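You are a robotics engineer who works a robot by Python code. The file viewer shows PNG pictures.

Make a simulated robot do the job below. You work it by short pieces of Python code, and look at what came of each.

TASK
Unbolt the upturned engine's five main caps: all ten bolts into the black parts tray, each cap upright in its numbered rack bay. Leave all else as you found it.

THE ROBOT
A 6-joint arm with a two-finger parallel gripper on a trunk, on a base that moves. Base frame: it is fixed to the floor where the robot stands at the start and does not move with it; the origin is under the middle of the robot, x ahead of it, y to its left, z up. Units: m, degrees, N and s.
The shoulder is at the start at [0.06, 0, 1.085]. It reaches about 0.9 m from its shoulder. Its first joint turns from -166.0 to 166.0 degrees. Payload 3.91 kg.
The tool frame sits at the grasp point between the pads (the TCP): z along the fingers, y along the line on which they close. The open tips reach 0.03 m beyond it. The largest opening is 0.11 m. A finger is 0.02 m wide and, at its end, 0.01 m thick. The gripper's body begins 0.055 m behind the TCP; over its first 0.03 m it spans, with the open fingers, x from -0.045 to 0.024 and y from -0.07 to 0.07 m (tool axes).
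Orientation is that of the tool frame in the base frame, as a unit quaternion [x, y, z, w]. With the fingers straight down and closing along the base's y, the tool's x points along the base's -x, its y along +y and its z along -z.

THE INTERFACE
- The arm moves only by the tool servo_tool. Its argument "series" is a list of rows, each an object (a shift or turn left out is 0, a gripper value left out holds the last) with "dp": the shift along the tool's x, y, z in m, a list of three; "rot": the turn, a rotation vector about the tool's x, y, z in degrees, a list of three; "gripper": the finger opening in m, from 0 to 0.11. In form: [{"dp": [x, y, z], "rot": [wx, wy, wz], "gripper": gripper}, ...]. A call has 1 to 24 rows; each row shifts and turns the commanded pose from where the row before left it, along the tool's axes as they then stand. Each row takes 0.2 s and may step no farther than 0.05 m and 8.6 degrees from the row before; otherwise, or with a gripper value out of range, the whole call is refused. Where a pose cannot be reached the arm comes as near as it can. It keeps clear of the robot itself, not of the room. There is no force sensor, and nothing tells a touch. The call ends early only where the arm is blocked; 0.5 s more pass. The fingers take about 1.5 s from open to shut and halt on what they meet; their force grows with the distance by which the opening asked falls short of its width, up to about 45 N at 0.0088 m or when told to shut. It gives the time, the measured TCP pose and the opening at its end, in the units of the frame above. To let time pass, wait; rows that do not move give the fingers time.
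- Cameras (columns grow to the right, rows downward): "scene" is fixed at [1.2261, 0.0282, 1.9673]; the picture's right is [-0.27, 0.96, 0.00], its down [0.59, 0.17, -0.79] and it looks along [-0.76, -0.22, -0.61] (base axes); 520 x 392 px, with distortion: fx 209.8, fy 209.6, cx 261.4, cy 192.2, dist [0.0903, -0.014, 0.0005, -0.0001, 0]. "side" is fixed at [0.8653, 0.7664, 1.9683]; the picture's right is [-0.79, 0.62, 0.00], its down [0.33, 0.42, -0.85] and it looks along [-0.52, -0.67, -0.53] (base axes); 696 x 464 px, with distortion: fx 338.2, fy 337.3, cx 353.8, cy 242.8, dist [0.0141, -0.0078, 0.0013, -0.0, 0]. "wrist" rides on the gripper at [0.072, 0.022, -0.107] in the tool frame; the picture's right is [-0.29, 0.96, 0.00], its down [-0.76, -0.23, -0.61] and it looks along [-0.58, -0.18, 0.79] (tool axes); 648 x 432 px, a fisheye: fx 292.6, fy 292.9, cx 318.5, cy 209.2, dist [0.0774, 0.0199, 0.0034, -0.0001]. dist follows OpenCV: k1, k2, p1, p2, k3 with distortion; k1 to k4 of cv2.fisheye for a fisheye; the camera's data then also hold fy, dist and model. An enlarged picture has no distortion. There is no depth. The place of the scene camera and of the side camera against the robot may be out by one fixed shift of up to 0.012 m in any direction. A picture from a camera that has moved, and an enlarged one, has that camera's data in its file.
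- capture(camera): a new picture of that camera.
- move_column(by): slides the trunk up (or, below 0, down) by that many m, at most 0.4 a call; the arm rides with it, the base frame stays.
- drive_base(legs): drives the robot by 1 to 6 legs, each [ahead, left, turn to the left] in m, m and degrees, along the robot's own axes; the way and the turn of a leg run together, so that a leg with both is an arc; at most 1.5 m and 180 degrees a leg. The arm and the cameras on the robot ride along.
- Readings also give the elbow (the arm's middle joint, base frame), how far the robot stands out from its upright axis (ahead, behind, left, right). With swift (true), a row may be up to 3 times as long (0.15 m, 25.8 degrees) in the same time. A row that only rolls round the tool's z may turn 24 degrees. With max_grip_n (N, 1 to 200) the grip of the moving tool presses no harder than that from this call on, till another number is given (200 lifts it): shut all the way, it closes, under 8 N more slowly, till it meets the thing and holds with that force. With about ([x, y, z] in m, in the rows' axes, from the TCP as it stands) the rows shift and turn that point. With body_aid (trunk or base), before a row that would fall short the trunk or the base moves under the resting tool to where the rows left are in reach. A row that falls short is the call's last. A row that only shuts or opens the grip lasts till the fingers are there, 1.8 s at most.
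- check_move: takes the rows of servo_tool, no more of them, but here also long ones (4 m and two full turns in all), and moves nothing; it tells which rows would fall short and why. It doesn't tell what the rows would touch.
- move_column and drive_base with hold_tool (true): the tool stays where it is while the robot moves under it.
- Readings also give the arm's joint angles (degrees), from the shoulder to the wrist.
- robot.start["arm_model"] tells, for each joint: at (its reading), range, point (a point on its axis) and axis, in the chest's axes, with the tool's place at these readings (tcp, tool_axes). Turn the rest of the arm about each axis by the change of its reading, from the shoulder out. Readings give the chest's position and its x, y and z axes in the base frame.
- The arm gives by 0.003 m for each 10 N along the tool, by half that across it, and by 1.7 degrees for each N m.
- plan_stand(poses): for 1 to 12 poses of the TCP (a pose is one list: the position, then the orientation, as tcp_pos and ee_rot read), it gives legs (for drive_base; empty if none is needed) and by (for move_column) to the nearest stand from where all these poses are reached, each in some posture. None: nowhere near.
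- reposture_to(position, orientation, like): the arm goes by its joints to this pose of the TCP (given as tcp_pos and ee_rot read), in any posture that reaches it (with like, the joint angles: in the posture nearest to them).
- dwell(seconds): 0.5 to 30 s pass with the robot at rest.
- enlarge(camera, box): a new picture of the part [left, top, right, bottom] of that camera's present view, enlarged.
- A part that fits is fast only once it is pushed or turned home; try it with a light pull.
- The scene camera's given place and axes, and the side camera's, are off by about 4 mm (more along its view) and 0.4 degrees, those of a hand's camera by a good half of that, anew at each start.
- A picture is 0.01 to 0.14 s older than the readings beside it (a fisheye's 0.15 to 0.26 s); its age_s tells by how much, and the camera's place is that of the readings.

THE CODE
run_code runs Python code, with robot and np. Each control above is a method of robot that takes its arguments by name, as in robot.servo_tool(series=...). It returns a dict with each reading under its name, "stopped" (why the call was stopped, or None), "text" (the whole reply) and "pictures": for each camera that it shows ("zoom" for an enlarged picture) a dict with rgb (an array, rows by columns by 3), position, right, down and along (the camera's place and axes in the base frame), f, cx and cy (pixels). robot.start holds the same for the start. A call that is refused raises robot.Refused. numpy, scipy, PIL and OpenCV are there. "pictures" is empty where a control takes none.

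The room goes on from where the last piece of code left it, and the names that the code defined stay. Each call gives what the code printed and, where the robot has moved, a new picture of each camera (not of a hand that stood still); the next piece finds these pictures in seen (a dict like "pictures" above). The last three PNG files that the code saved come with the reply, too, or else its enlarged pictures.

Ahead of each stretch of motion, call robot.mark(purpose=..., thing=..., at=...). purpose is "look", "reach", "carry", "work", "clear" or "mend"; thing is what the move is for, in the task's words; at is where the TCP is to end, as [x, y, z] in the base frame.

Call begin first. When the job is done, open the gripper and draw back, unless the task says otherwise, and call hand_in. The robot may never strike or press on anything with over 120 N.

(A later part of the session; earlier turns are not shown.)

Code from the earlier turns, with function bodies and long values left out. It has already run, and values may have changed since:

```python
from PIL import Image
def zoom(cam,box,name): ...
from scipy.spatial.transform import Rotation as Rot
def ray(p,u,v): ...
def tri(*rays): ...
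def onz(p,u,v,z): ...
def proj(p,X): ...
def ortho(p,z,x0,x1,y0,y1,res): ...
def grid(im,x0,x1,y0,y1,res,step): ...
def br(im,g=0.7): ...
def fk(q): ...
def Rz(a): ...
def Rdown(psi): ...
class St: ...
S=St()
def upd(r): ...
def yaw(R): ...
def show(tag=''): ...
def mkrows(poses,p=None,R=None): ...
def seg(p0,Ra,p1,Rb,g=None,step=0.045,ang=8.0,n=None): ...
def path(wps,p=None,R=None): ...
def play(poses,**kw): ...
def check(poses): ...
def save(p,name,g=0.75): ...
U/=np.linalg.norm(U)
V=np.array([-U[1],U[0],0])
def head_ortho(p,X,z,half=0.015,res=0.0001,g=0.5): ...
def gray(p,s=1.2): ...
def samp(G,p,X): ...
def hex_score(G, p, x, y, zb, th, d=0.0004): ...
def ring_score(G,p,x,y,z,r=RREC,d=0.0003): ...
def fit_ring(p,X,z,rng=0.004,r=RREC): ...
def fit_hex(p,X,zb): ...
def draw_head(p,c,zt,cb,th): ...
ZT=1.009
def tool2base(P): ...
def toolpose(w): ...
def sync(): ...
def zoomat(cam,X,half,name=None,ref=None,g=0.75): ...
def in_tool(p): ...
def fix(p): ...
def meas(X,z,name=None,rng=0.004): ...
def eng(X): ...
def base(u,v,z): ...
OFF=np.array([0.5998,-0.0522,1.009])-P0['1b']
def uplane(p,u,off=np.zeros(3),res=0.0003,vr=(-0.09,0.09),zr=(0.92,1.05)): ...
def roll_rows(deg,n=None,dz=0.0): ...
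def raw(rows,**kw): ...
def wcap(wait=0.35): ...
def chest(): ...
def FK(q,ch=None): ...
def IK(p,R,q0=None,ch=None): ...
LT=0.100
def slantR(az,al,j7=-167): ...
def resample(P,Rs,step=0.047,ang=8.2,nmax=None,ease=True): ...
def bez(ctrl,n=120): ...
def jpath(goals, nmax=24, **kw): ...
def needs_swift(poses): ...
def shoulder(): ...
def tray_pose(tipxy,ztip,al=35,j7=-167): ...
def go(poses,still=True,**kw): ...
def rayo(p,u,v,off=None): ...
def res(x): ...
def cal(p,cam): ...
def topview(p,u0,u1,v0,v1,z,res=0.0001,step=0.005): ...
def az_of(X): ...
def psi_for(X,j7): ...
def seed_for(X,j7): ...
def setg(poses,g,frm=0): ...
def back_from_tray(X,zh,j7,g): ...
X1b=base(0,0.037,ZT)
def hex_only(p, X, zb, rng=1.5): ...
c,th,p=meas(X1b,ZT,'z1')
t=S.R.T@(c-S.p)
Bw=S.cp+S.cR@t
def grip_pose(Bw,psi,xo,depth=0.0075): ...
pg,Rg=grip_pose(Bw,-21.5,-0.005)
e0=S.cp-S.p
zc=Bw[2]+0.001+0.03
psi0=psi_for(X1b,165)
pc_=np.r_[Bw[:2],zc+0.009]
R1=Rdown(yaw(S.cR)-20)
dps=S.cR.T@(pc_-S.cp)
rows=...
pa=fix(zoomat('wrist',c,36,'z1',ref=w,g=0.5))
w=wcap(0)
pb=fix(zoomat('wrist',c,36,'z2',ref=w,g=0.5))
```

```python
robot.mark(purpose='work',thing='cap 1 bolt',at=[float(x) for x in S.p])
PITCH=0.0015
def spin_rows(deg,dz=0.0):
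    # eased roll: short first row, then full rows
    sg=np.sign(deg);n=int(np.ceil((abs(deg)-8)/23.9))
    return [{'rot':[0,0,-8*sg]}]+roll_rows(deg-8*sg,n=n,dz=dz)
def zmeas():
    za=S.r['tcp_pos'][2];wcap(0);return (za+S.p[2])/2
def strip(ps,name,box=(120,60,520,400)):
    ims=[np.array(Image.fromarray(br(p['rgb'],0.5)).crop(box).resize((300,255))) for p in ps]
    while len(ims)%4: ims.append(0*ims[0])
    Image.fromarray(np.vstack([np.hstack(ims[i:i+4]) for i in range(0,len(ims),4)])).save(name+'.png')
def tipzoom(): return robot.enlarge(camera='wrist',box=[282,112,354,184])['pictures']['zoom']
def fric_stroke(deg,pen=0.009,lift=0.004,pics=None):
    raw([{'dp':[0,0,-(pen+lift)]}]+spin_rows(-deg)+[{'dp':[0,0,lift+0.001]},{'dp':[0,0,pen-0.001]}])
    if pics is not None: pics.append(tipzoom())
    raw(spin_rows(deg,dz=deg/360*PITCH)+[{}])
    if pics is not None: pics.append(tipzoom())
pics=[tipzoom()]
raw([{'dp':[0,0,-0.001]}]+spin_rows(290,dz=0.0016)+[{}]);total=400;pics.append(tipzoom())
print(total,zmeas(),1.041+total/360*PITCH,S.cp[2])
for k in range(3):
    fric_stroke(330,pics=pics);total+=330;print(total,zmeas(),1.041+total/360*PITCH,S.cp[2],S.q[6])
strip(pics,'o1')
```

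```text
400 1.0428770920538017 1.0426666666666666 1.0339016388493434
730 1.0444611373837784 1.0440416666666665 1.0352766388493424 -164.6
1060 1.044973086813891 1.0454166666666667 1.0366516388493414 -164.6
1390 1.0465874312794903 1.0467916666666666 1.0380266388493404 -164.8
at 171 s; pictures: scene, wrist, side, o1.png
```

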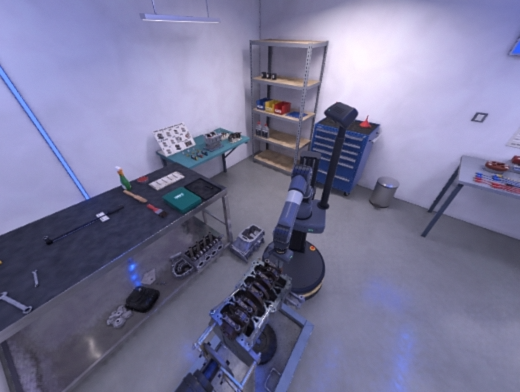

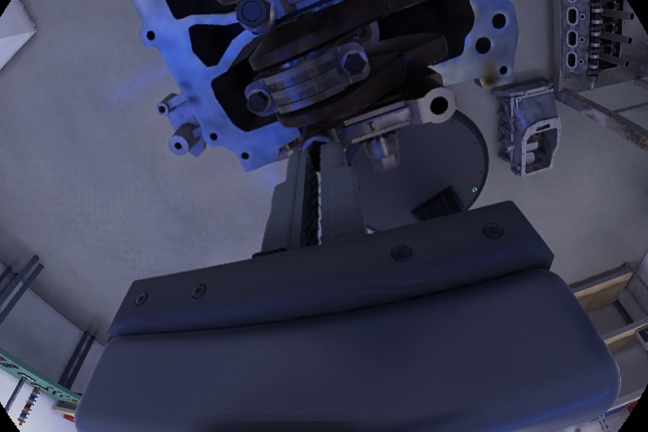

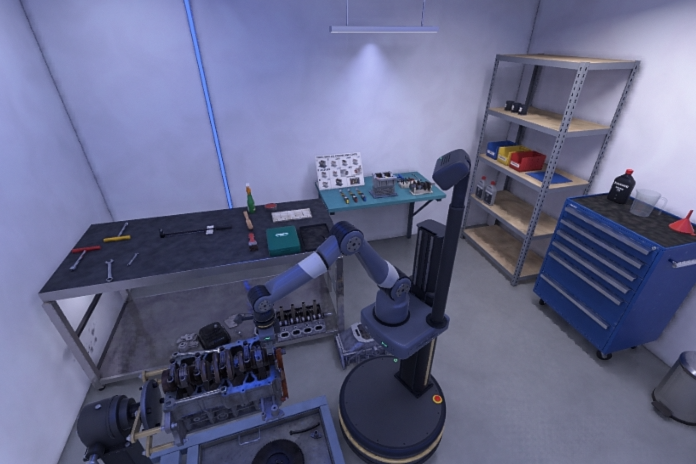

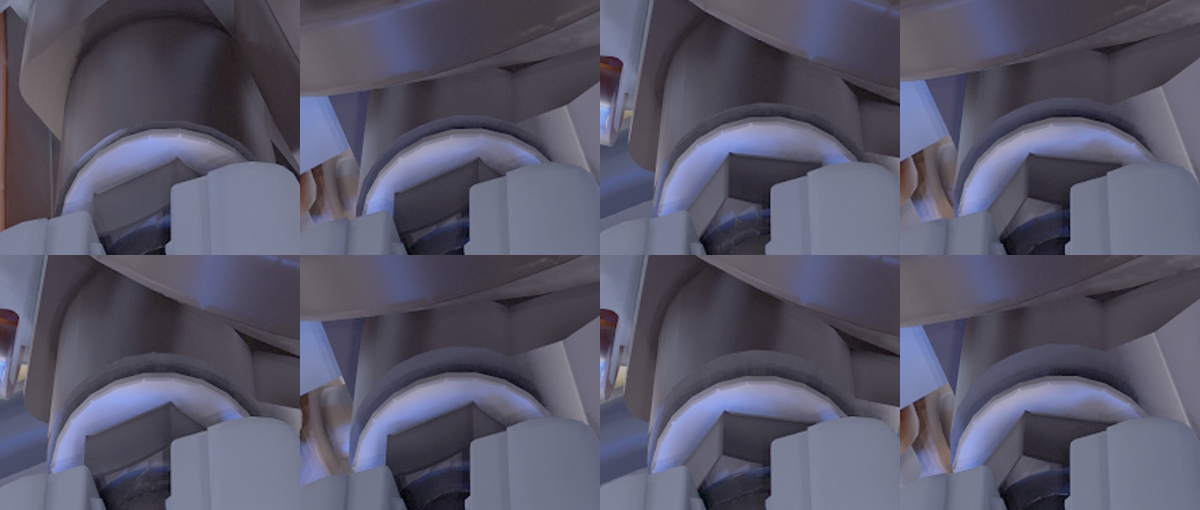

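```python
pics=[]
for k in range(8):
    fric_stroke(330,pics=pics);total+=330;zm=zmeas();print(total,round(zm,4),round(1.041+total/360*PITCH,4),S.q[6])
    if abs(zm-(1.041+total/360*PITCH))>0.0025: break
strip(pics,'o1')
```

```text
1720 1.0478 1.0482 -164.8
2050 1.0488 1.0495 -164.6
2380 1.0508 1.0509 -164.8
2710 1.052 1.0523 -164.9
3040 1.0537 1.0537 -164.8
3370 1.0549 1.055 -164.6
3700 1.056 1.0564 -165.0
4030 1.0575 1.0578 -164.5
at 229 s; pictures: scene, wrist, side, o1.png
```

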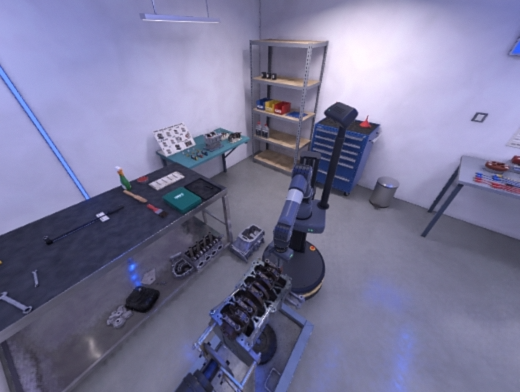

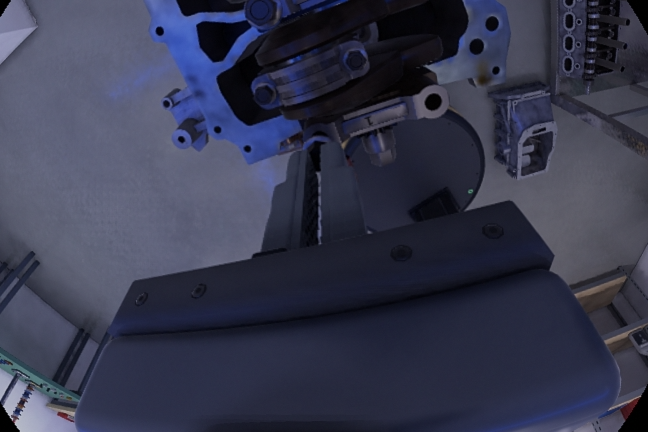

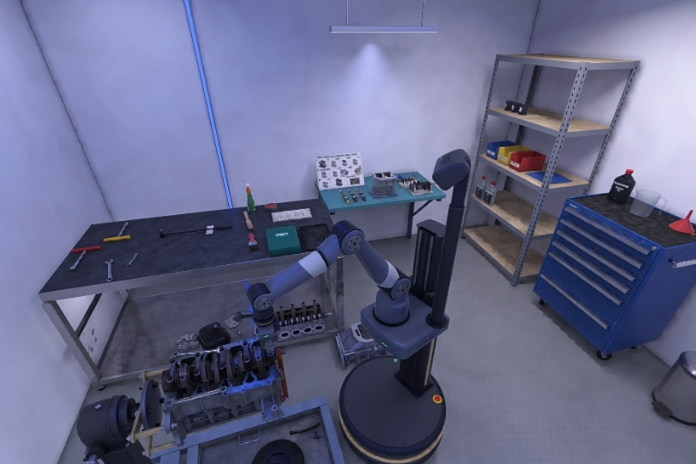

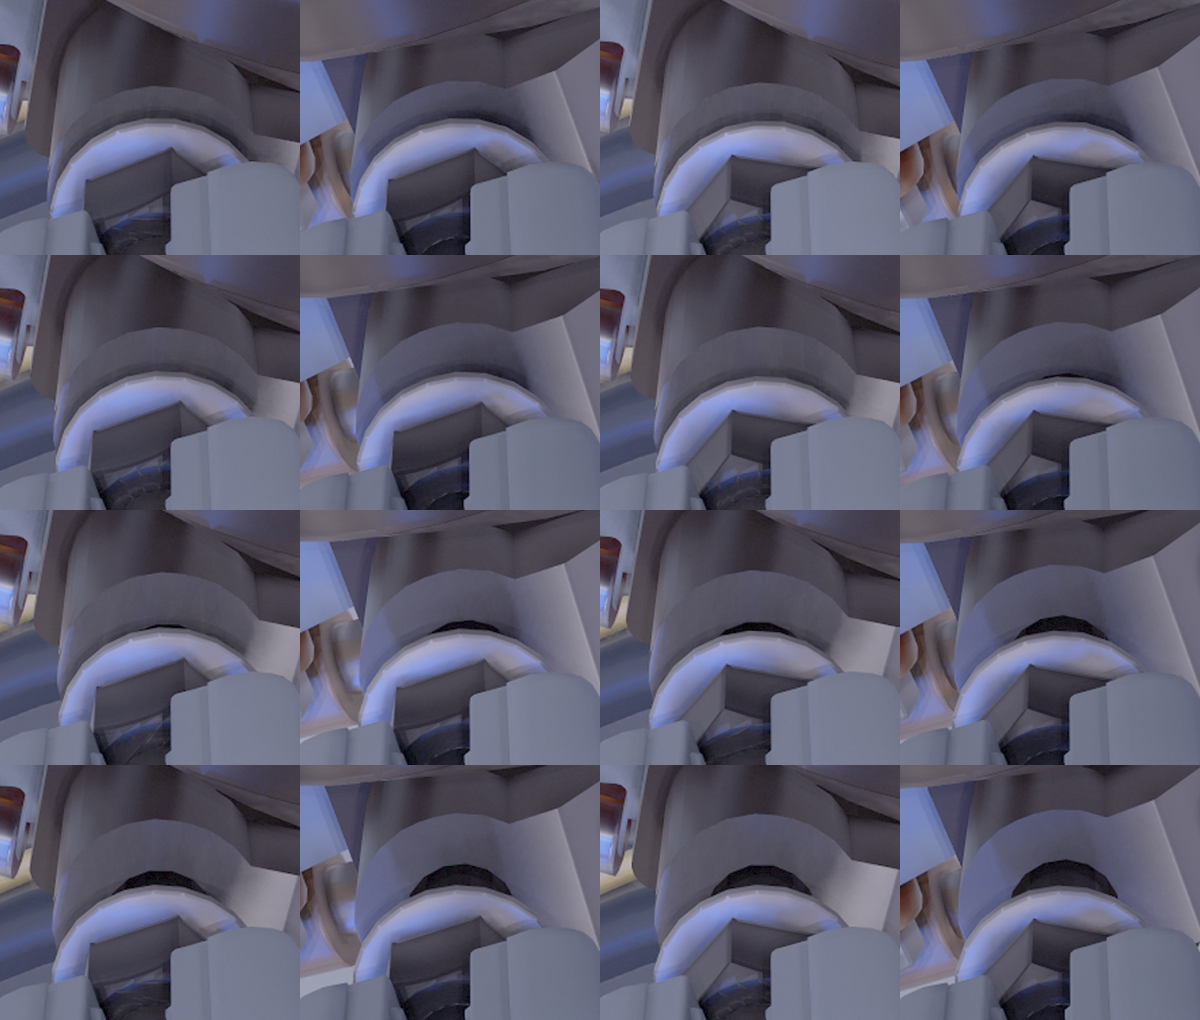

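```python
fric_stroke(140);total+=140;print(total,zmeas())
zh=ZT+total/360*PITCH
ycur=yaw(S.cR)
raw([{'dp':[0,0,-0.014]},{'dp':[0,0,-0.003],'rot':[0,0,8],'gripper':0.022}]+roll_rows(-171.5-(ycur-8))+[{}]);show()
c,th,p=meas(X1b,zh,'z1');show();print(eng(c))
```

```text
4170 1.0582603641755797
 t 237.0 p [ 0.5993 -0.0533  1.0674] yaw -171.7 z [-0.0019 -0.0021 -1.    ] gap 0.0219 q [  5.5  41.7   0.   61.3  -0.1  77.  166.2] base [-0.0011  0.      0.    ] stop None | cmd-meas mm [-1.   1.5 -0.8] deg [ 0.1 -0.1  0.2]
bolt [ 0.5997 -0.0526  1.0264] r 0.00409 sc 0.94 hexoff [ 0.01 -0.02] th 24.1 sc 0.73 in tool mm [ 0.7   0.59 40.46]
 t 237.0 p [ 0.5989 -0.0519  1.0668] yaw -171.6 z [ 0.0009 -0.0038 -1.    ] gap 0.0219 q [  5.5  41.7   0.   61.3  -0.1  77.  166.2] base [-0.0011  0.      0.    ] stop None | cmd-meas mm [-0.6  0.2 -0.2] deg [0.2 0.1 0.1]
[0.     0.0366 1.0264]
at 237 s; pictures: scene, wrist, side, z1.png
```

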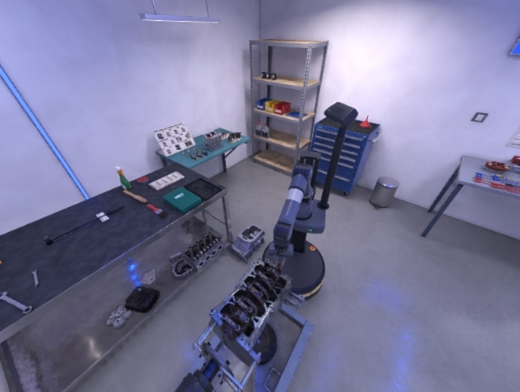

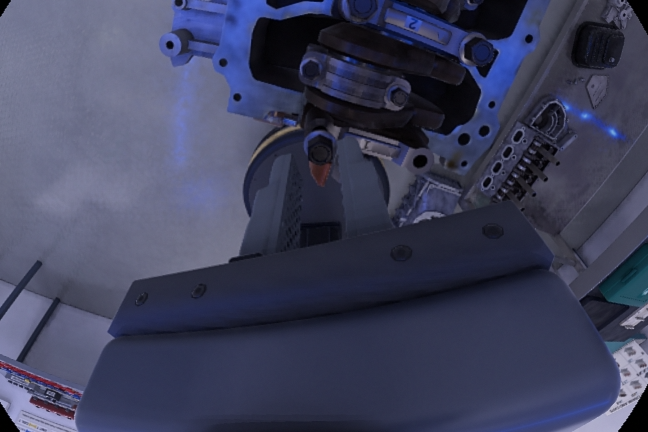

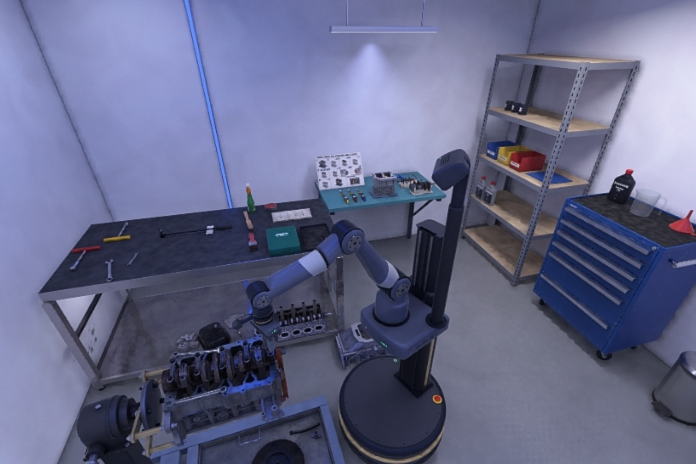

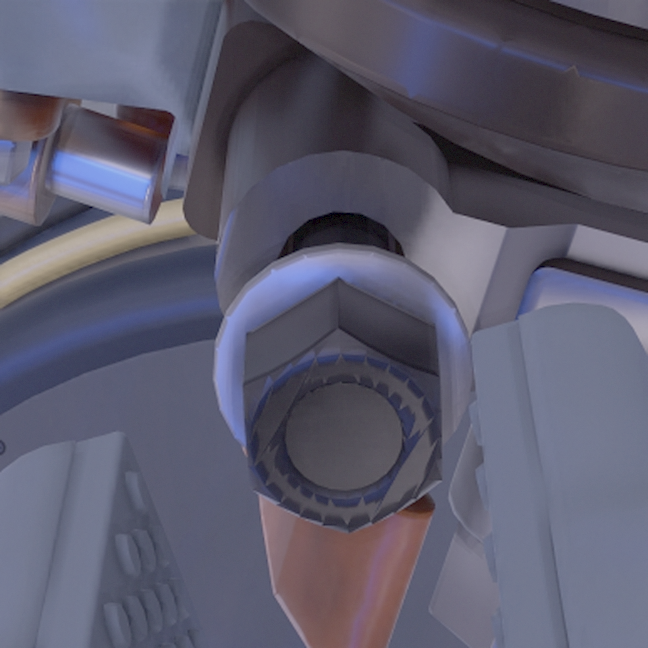

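```python
t=S.R.T@(c-S.p);Bw=S.cp+S.cR@t
pg,Rg=grip_pose(Bw,-126,0.0)
poses=seg(S.cp,S.cR,pg+[0,0,0.012],Rg,n=3)+seg(pg+[0,0,0.012],Rg,pg,Rg,n=2)
go(poses,still=False);raw([{'gripper':0.0}]);show()
total=4156;z0=zmeas()
raw(spin_rows(120,dz=0.005));print(4276,S.cp[2]-zmeas())
raw(spin_rows(80,dz=0.0003));print(4356,S.cp[2]-zmeas())
raw(spin_rows(87,dz=0.0003)+[{}]);print(4443,S.cp[2]-zmeas());show()
_=zoomat('wrist',S.p-[0,0,0.03],60,'z2',ref=S.w,g=0.55)
```

```text
Traceback (most recent call last):
  File "code54", line 4, in <module>
    go(poses,still=False);raw([{'gripper':0.0}]);show()
    ~~^^^^^^^^^^^^^^^^^^^
  File "code36", line 4, in go
    return play(poses,**kw)
  File "code12", line 41, in play
    r=upd(robot.servo_tool(series=mkrows(ch),**kw))
          ~~~~~~~~~~~~~~~~^^^^^^^^^^^^^^^^^^^^^^^^
Refused: row 1 steps farther than a row can; nothing moved
at 237 s; pictures: scene, wrist, side
```

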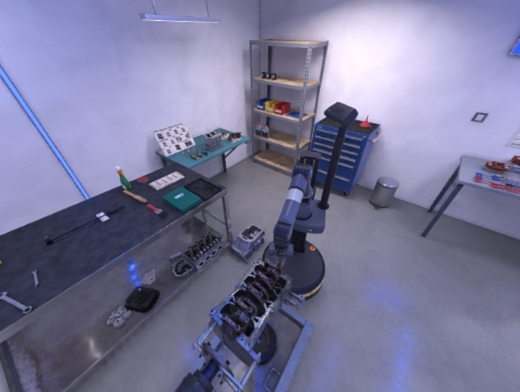

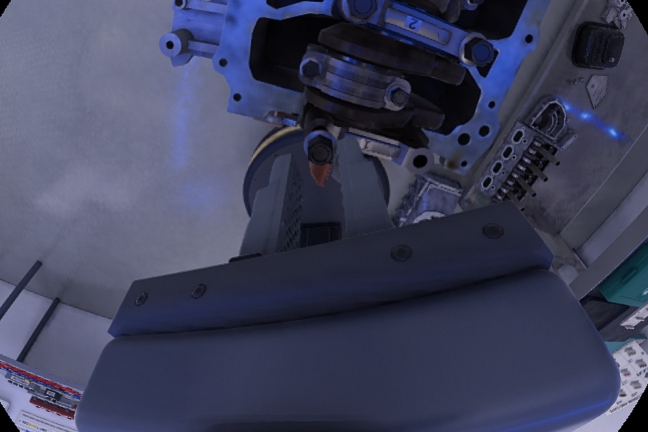

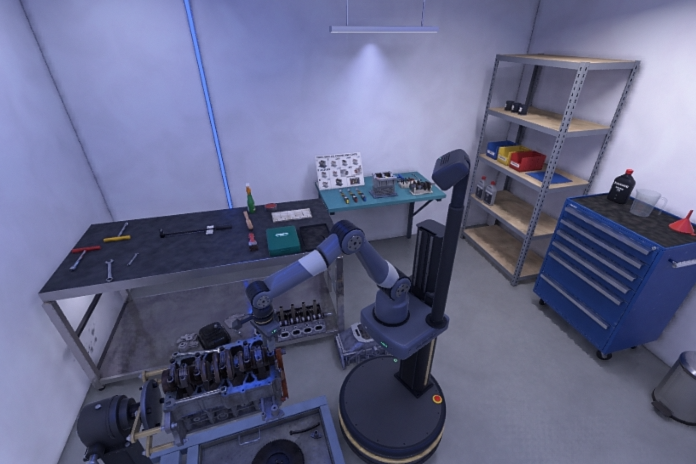

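```python
def needs_swift(poses):
    for r in mkrows(poses):
        dp=np.array(r['dp']);ro=np.array(r['rot'])
        if np.linalg.norm(dp)>0.0499: return True
        if np.linalg.norm(ro)>8.59 and (np.linalg.norm(ro[:2])>1e-6 or np.linalg.norm(dp[:2])>1e-7 or abs(dp[2])>0.001 or abs(ro[2])>23.95): return True
    return False
poses=seg(S.cp,S.cR,pg+[0,0,0.012],Rg,n=3)+seg(pg+[0,0,0.012],Rg,pg,Rg,n=2)
go(poses,still=False);raw([{'gripper':0.0}]);show()
total=4156;z0=zmeas()
raw(spin_rows(120,dz=0.005));print(4276,S.cp[2]-zmeas())
raw(spin_rows(80,dz=0.0003));print(4356,S.cp[2]-zmeas())
raw(spin_rows(87,dz=0.0003)+[{}]);print(4443,S.cp[2]-zmeas());show()
_=zoomat('wrist',S.p-[0,0,0.03],60,'z2',ref=S.w,g=0.55)
```

```text
t 239.0 p [ 0.5999 -0.0534  1.0478] yaw -126.4 z [ 0.0009 -0.0018 -1.    ] gap 0.0125 q [  5.6  42.6   0.   62.9  -0.1  74.3 120.7] base [-0.0011  0.      0.    ] stop None | cmd-meas mm [-0.8  1.2  0.9] deg [0.1 0.1 0.4]
4276 0.0046247960277219224
4356 0.0007272849140596005
4443 0.0007162180768196524
 t 243.5 p [ 0.5984 -0.0525  1.0535] yaw 161.2 z [-0.0017 -0.0041 -1.    ] gap 0.0125 q [   5.6   42.5    0.    62.3   -0.2   75.3 -166.7] base [-0.0011  0.      0.    ] stop None | cmd-meas mm [0.7 0.3 0.8] deg [ 0.2 -0.1 -0.2]
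at 243 s; pictures: scene, wrist, side, z2.png
```

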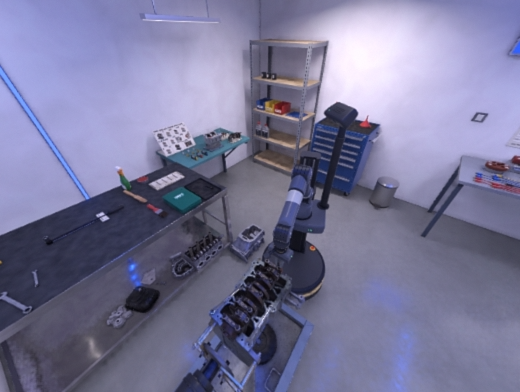

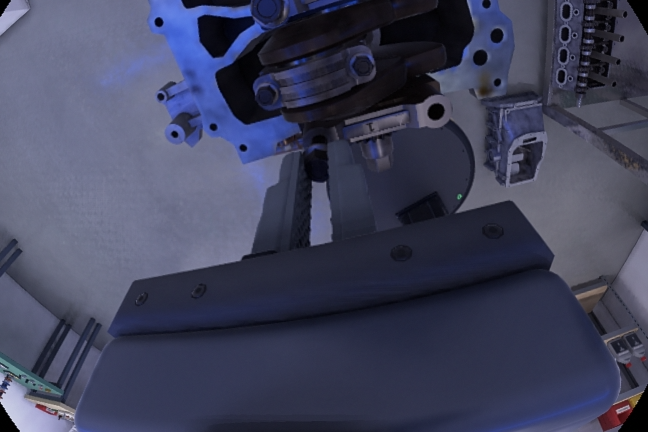

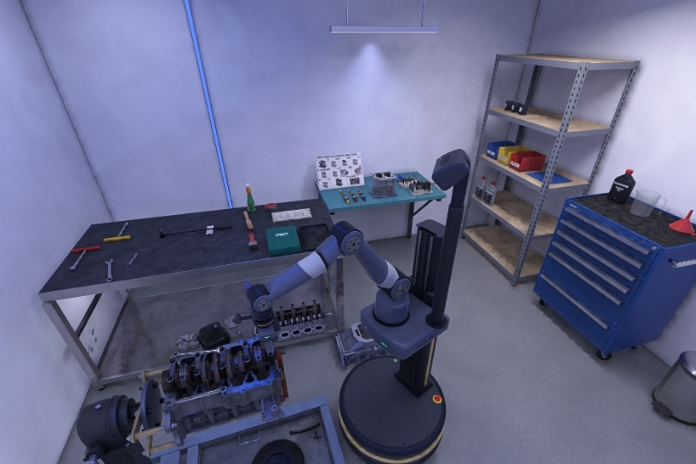

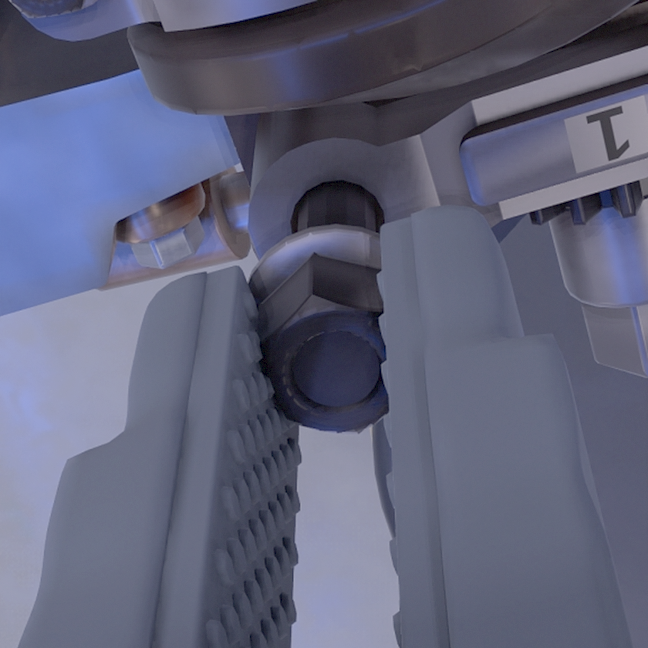

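```python
def draw_out():
    raw([{'dp':[0,0,-0.012]},{'dp':[0,0,-0.02]},{'dp':[0,0,-0.025]},{'dp':[0,0,-0.025]}]);show('out')
def to_tray(tip,zfloor=0.803,al=35):
    pT,RT=tray_pose(tip,zfloor+0.0075,al);sd=[S.base[2]-az_of(pT),80,0,30,0,15,-167]
    ch=chest();q0,_=IK(S.cp,S.cR,S.q,ch);qe,e=IK(pT+[0,0,0.025],RT,sd,ch);assert e<1e-4,(e,qe)
    q1=q0+np.array([6,0,0,-10,0,10,0]);q2=qe+np.array([0,-24,0,12,0,12,0])
    F=[FK(q,ch) for q in bez([q0,q1,q2,qe])];P=[f[0] for f in F];Rs=[f[1] for f in F];P[0]=S.cp;Rs[0]=S.cR;P[-1]=pT+[0,0,0.025];Rs[-1]=RT
    poses=resample(P,Rs,step=0.06,ang=12,nmax=21)+[(pT+[0,0,0.009],RT,None),(pT,RT,None)]
    return poses,qe
robot.mark(purpose='carry',thing='cap 1 bolt',at=[float(x) for x in tray_pose([-0.13,-0.895],0.81)[0]])
draw_out()
poses,qe=to_tray([-0.13,-0.895]);print(qe)
for p_,R_,_ in poses: print(p_,p_+LT*R_[:,2])
w=wcap(0);_=zoomat('wrist',S.p-[0,0,0.08],80,'z1',ref=w,g=0.55)
_=zoomat('scene',S.p-[0,0,0.09]-OFF,20,'z2',g=0.6)
```

```text
out t 244.7 p [ 0.5991 -0.0497  1.1378] yaw 161.1 z [-0.0007 -0.0039 -1.    ] gap 0.0125 q [   5.4   39.     0.    53.4   -0.2   87.6 -166.4] base [-0.0011  0.      0.    ] stop None | cmd-meas mm [-0.  -2.5 -1.5] deg [ 0.2 -0.  -0.1]
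[ 101.998    84.2725    0.       25.2779   -0.0423   15.4817 -166.9055]
[ 0.6025 -0.0815  1.1462] [ 0.6043 -0.0818  1.0462]
[ 0.6079 -0.1443  1.1484] [ 0.6148 -0.1461  1.0487]
[ 0.6073 -0.2073  1.1455] [ 0.6191 -0.2118  1.0463]
[ 0.6002 -0.2697  1.1406] [ 0.6164 -0.2779  1.0423]
[ 0.5867 -0.3311  1.1348] [ 0.6066 -0.3437  1.0376]
[ 0.5669 -0.3906  1.1282] [ 0.5898 -0.4083  1.0325]
[ 0.5413 -0.4478  1.1212] [ 0.5661 -0.4711  1.0271]
[ 0.5102 -0.5022  1.1137] [ 0.5361 -0.5312  1.0215]
[ 0.474  -0.5532  1.1057] [ 0.5    -0.5882  1.0157]
[ 0.4331 -0.6005  1.0973] [ 0.4584 -0.6414  1.0097]
[ 0.388  -0.6437  1.0884] [ 0.4117 -0.6905  1.0032]
[ 0.3392 -0.6824  1.0788] [ 0.3605 -0.7349  0.9963]
[ 0.2871 -0.7166  1.0684] [ 0.3053 -0.7743  0.9887]
[ 0.2324 -0.7458  1.0569] [ 0.2468 -0.8084  0.9803]
[ 0.1756 -0.77    1.0442] [ 0.1855 -0.837   0.9706]
[ 0.1172 -0.7892  1.0297] [ 0.1223 -0.86    0.9593]
[ 0.0581 -0.8031  1.0127] [ 0.0578 -0.8772  0.9456]
[-0.0008 -0.8119  0.9918] [-0.0066 -0.8887  0.928 ]
[-0.0574 -0.8158  0.9644] [-0.0688 -0.8945  0.9038]
[-0.1039 -0.8155  0.9227] [-0.1201 -0.8954  0.8648]
[-0.1129 -0.8149  0.8929] [-0.13   -0.895   0.8355]
[-0.1129 -0.8149  0.8769] [-0.13   -0.895   0.8195]
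[-0.1129 -0.8149  0.8679] [-0.13   -0.895   0.8105]
at 245 s; pictures: scene, wrist, side, z1.png, z2.png
```

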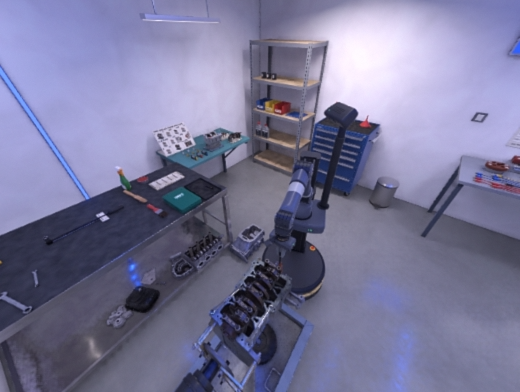

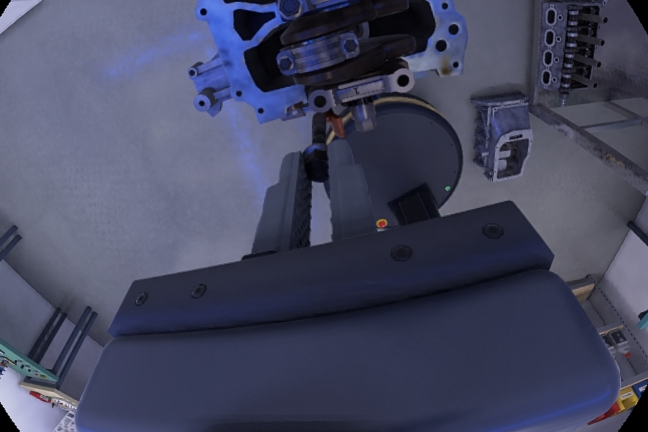

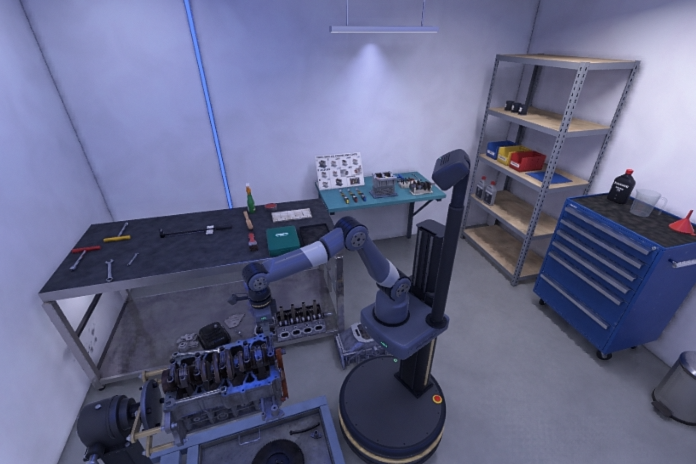

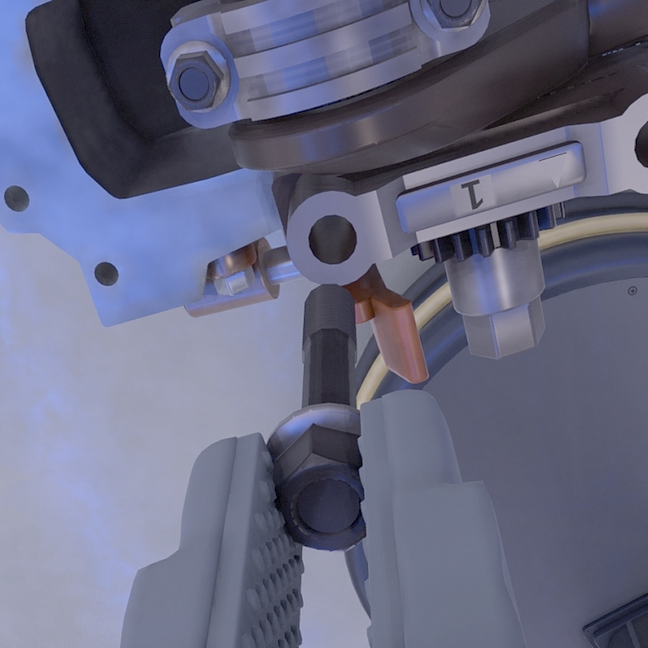

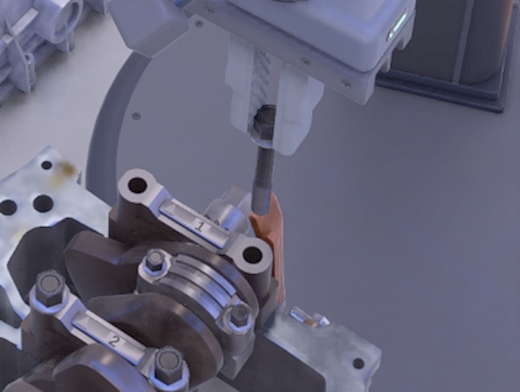

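```python
go(poses,still=False);show();print('tip',S.p+LT*S.R[:,2])
robot.mark(purpose='clear',thing='cap 1 bolt',at=[float(x) for x in S.cp])
raw([{'gripper':0.026},{}]);show()
w=wcap(0);zoomat('wrist',S.p+0.06*S.R[:,2],110,'z1',ref=w,g=0.55)
_=zoomat('scene',[-0.14,-0.9,0.81],18,'z2',g=0.6)
```

```text
t 249.7 p [-0.1162 -0.8138  0.8656] yaw 64.8 z [-0.1672 -0.7998 -0.5765] gap 0.0125 q [ 102.2   86.9    0.    24.5    1.5   13.6 -168.4] base [-0.0011  0.      0.    ] stop None | cmd-meas mm [ 3.3 -1.1  2.3] deg [-0.1  0.4  0. ]
tip [-0.1329 -0.8938  0.8079]
 t 251.2 p [-0.1132 -0.8125  0.8662] yaw 64.8 z [-0.1665 -0.8014 -0.5745] gap 0.0256 q [ 102.1   86.5    0.    25.2    1.2   13.4 -168. ] base [-0.0011  0.      0.    ] stop None | cmd-meas mm [ 0.3 -2.4  1.7] deg [ 0.   0.4 -0. ]
at 251 s; pictures: scene, wrist, side, z1.png, z2.png
```

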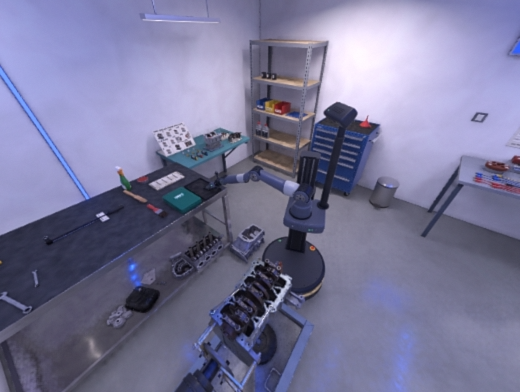

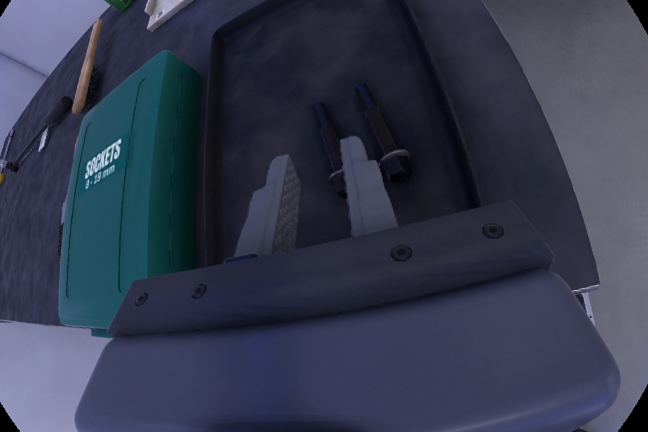

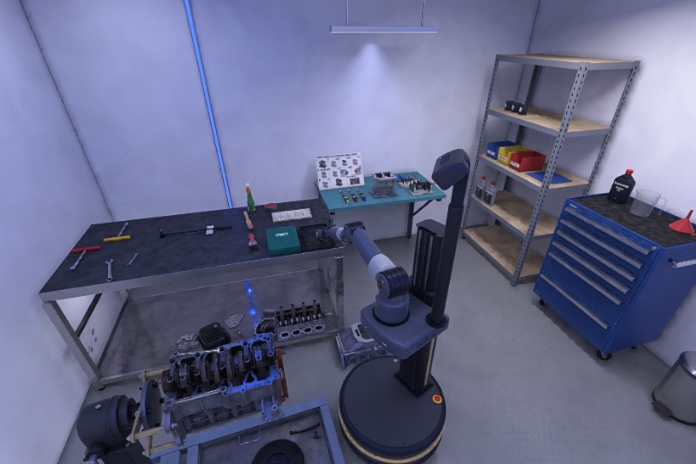

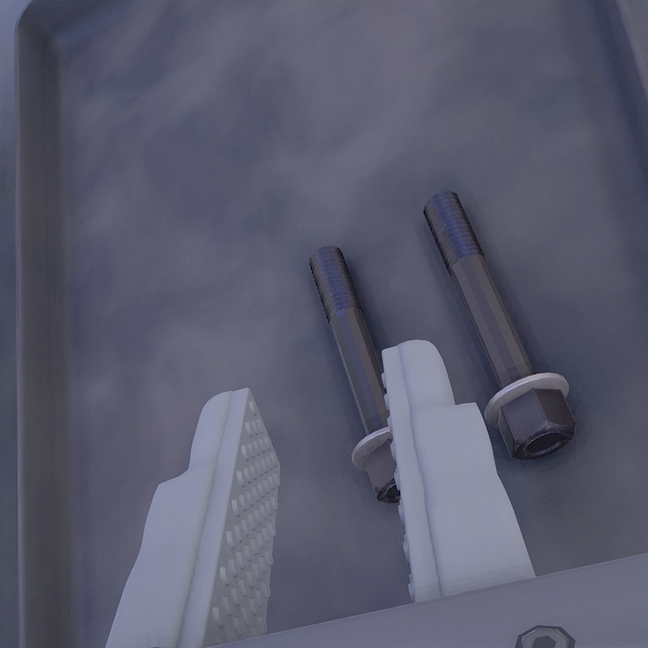

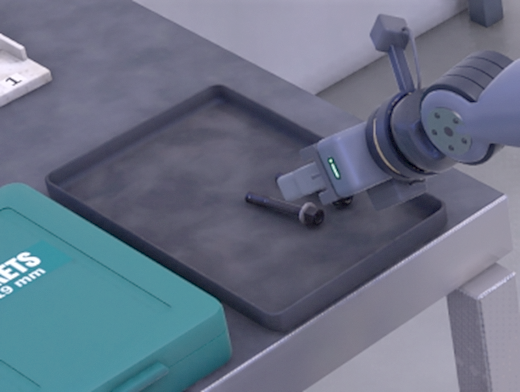

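```python
def bolt_xyz(k): return base(0.081*(int(k[0])-1),0.037 if k[1]=='b' else -0.037,ZT)
def wrap(a): return (a+180)%360-180
def j7_of(X,psi): return wrap(az_of(X)-psi)
def start_psi(X,th,jmax=168):
    # yaw with the pads on the flats and the wrist wound as far as it goes
    ps=az_of(X)-jmax;return ps+((th-90-ps)%60)
k='2a';X=bolt_xyz(k);ps=start_psi(X,36);print(ps,j7_of(X,ps))
robot.mark(purpose='reach',thing='cap 2 bolt',at=[float(X[0]),float(X[1]),1.031])
poses=back_from_tray(X,1.057,j7_of(X,ps),0.022)
go(poses);show()
c,th,p=meas(X,ZT,'z1');show();print(eng(c))
```

```text
-174.0 160.0743319422795
 t 256.2 p [ 0.6516 -0.1499  1.0566] yaw -174.4 z [ 0.  0. -1.] gap 0.0216 q [ 14.2  53.9   0.   41.4   0.   84.5 160.1] base [-0.0011  0.      0.    ] stop None | cmd-meas mm [0.  1.  0.4] deg [0.  0.  0.4]
bolt [ 0.6501 -0.148   1.009 ] r 0.00406 sc 0.98 hexoff [-0.25  0.61] th 34.6 sc 0.66 in tool mm [-0.88 -1.91 47.23]
 t 256.2 p [ 0.6511 -0.1497  1.0562] yaw -174.3 z [ 0.0025 -0.0018 -1.    ] gap 0.0216 q [ 14.2  53.9   0.   41.4   0.   84.5 160.1] base [-0.0011  0.      0.    ] stop None | cmd-meas mm [0.5 0.8 0.8] deg [0.1 0.1 0.3]
[ 0.0793 -0.0366  1.009 ]
at 256 s; pictures: scene, wrist, side, z1.png
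```

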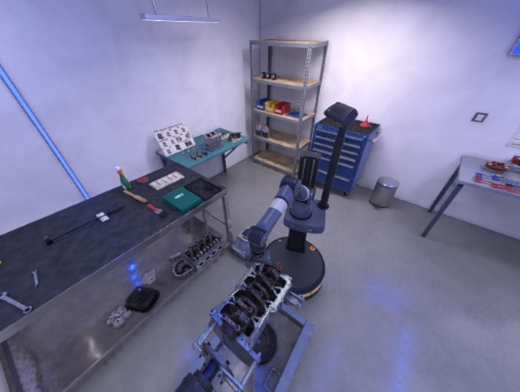

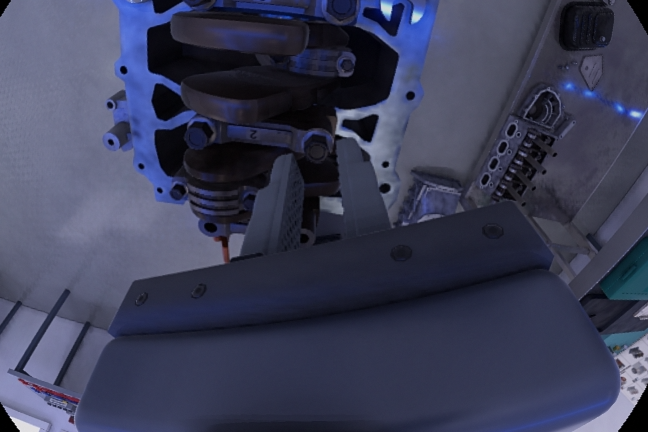

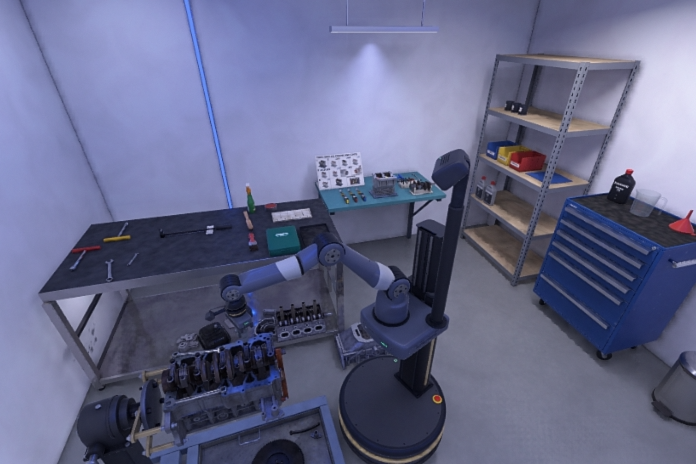

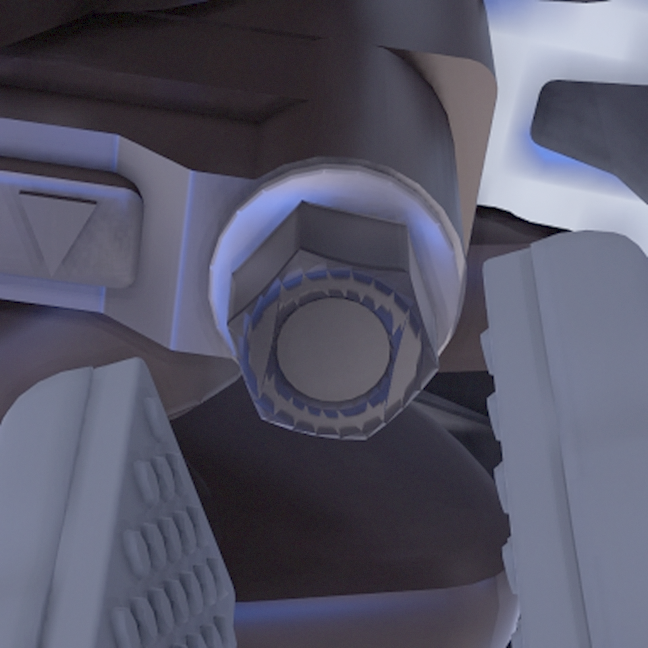

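```python
def pinch_down(c,psi,xo=0.0,depth=0.0075):
    t=S.R.T@(c-S.p);Bw=S.cp+S.cR@t
    pg,Rg=grip_pose(Bw,psi,xo,depth);hi=max(0.011,min(0.016,S.cp[2]-pg[2]-0.004))
    n=max(1,int(np.ceil(np.degrees(Rot.from_matrix(S.cR.T@Rg).magnitude())/20)))
    go(seg(S.cp,S.cR,pg+[0,0,hi],Rg,n=n)+seg(pg+[0,0,hi],Rg,pg,Rg,n=2),still=False)
    lag=S.cp[2]-S.p[2]
    if lag<-0.003: show('BLOCKED');raise RuntimeError('blocked on the way down')
    return Bw
def pinch_run(total,zg0,upto=4320,pics=None):
    # total: degrees already turned; hand is shut on the head with the wrist at its far end; zg0: commanded z for total=0
    while True:
        left=upto+30-total
        deg=300 if left>300 else int(np.ceil(left/60)*60)
        if left>300 and total+300>upto-40: deg=240
        last=total+deg>=upto+30
        raw([{'gripper':0.022}]+roll_rows(-deg)+[{'gripper':0.0}]);g0=S.gap
        raw(roll_rows(deg,dz=deg/360*PITCH+(0.005 if last else 0))+([{}] if last else []));total+=deg
        lag=S.cp[2]-zmeas()
        print(total,'g0 %.4f gap %.4f lag %.4f j7 %.1f'%(g0,S.gap,lag,S.q[6]))
        if not(0.0118<S.gap<0.0142): print('odd gap');return total,False
        if last: return total,lag<0.003
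Bw=pinch_down(c,-174.5);robot.mark(purpose='work',thing='cap 2 bolt',at=[float(x) for x in S.cp])
raw([{'gripper':0.0}]);show();zg0=S.cp[2]
raw(roll_rows(30,n=3));show()
if S.gap<0.0136:
    deg=S.q[6]+167;raw(roll_rows(deg,dz=(deg+30)/360*PITCH));total=30+deg;show(total)
    total,free=pinch_run(total,zg0);print(total,free)
_=zoomat('wrist',S.p-[0,0,0.03],60,'z2',g=0.55)
```

```text
t 257.8 p [ 0.6502 -0.1471  1.031 ] yaw -174.7 z [ 0.  0. -1.] gap 0.0129 q [ 14.1  54.8   0.   44.3   0.   80.9 160.6] base [-0.0011  0.      0.    ] stop None | cmd-meas mm [0.3 0.  1.3] deg [0.  0.  0.2]
 t 258.8 p [ 0.6503 -0.1471  1.0311] yaw -144.6 z [ 0.0032  0.0031 -1.    ] gap 0.0129 q [ 14.1  54.7   0.   44.4   0.2  80.8 130.5] base [-0.001  0.     0.   ] stop None | cmd-meas mm [0.2 0.  1.2] deg [-0.2  0.2  0.1]
327.5 t 261.9 p [ 0.6505 -0.1472  1.0319] yaw 153.2 z [ 0.0019 -0.0005 -1.    ] gap 0.0129 q [  14.1   54.5    0.    44.5    0.    80.8 -167.3] base [-0.0011  0.      0.    ] stop None | cmd-meas mm [0.  0.1 1.7] deg [ 0.   0.1 -0.2]
627.5 g0 0.0129 gap 0.0129 lag 0.0001 j7 -167.0
927.5 g0 0.0129 gap 0.0129 lag 0.0013 j7 -167.3
1227.5 g0 0.0129 gap 0.0129 lag 0.0006 j7 -167.0
1527.5 g0 0.0129 gap 0.0129 lag 0.0006 j7 -167.5
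1827.5 g0 0.0129 gap 0.0129 lag 0.0003 j7 -167.5
2127.5 g0 0.0129 gap 0.0129 lag 0.0002 j7 -167.3
2427.5 g0 0.0129 gap 0.0129 lag -0.0004 j7 -167.2
2727.5 g0 0.0129 gap 0.0129 lag 0.0003 j7 -167.3
3027.5 g0 0.0129 gap 0.0129 lag 0.0003 j7 -166.9
3327.5 g0 0.0129 gap 0.0129 lag -0.0002 j7 -167.3
3627.5 g0 0.0129 gap 0.0129 lag -0.0007 j7 -167.0
3927.5 g0 0.0129 gap 0.0129 lag -0.0001 j7 -167.3
4227.5 g0 0.0129 gap 0.0129 lag 0.0005 j7 -167.4
4407.5 g0 0.0129 gap 0.0129 lag 0.0009 j7 -167.0
4407.5 True
at 359 s; pictures: scene, wrist, side, z2.png
```

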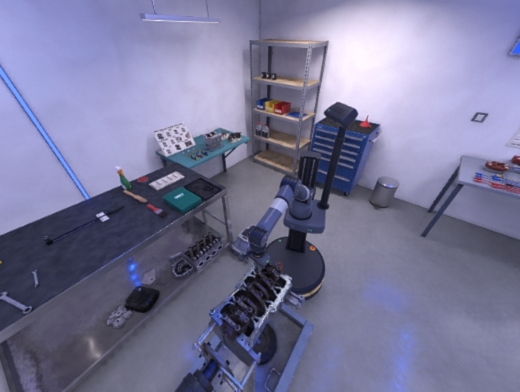

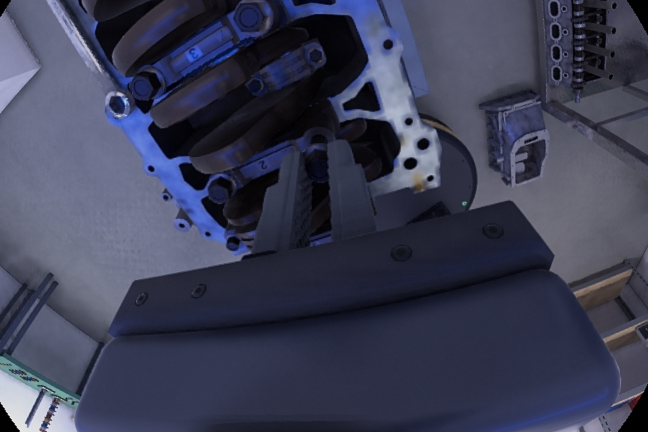

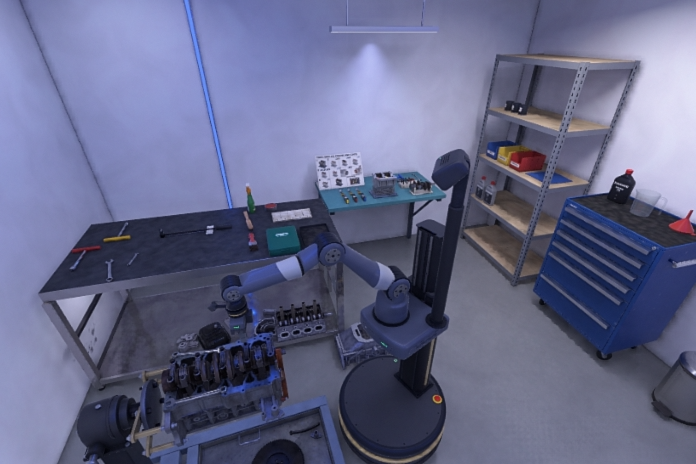

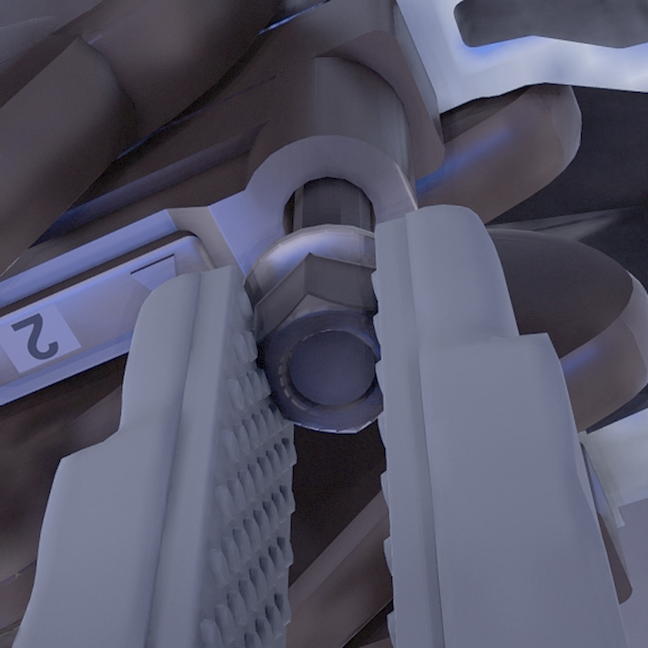

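```python
tipxy=[-0.097,-0.90]
robot.mark(purpose='carry',thing='cap 2 bolt',at=[float(x) for x in tray_pose(tipxy,0.81)[0]])
draw_out()
w=wcap(0);cw1=fix(zoomat('wrist',base(0.13,0.01,1.0),75,'z1',ref=w,g=0.55));print(eng(w['position']))
poses,qe=to_tray(tipxy);print(qe,min((p_+LT*R_[:,2])[2] for p_,R_,_ in poses[:8]))
assert S.gap>0.012
go(poses,still=False);show();print('tip',S.p+LT*S.R[:,2])
robot.mark(purpose='clear',thing='cap 2 bolt',at=[float(x) for x in S.cp])
raw([{'gripper':0.026},{}]);show()
w=wcap(0);zoomat('wrist',S.p+0.06*S.R[:,2],110,'z2',ref=w,g=0.55)
```

```text
out t 360.0 p [ 0.6508 -0.1492  1.1397] yaw 152.8 z [ 0.0019 -0.0005 -1.    ] gap 0.0129 q [  14.1   52.4    0.    30.    -0.1   97.4 -167. ] base [-0.0011  0.      0.    ] stop None | cmd-meas mm [-0.3  2.1 -2.1] deg [0.  0.1 0.2]
[ 0.1477 -0.0685  1.2473]
[ 100.0354   83.5894    0.       26.8882   -0.0193   14.5439 -166.915 ] 1.018316855618709
 t 365.5 p [-0.086  -0.8194  0.8638] yaw 67.0 z [-0.1405 -0.8047 -0.5768] gap 0.0129 q [ 100.1   86.7    0.    24.9    0.1   13.4 -167.1] base [-0.0011  0.      0.    ] stop None | cmd-meas mm [3.3 0.1 4.1] deg [-0.2  0.1 -0.1]
tip [-0.1    -0.8999  0.8061]
 t 366.3 p [-0.0869 -0.8201  0.8663] yaw 67.0 z [-0.1405 -0.8047 -0.5768] gap 0.0257 q [ 100.    86.8    0.    24.6    0.    13.7 -166.9] base [-0.0011  0.      0.    ] stop None | cmd-meas mm [4.2 0.8 1.6] deg [-0.2  0.1 -0.1]
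at 367 s; pictures: scene, wrist, side, z1.png, z2.png
```

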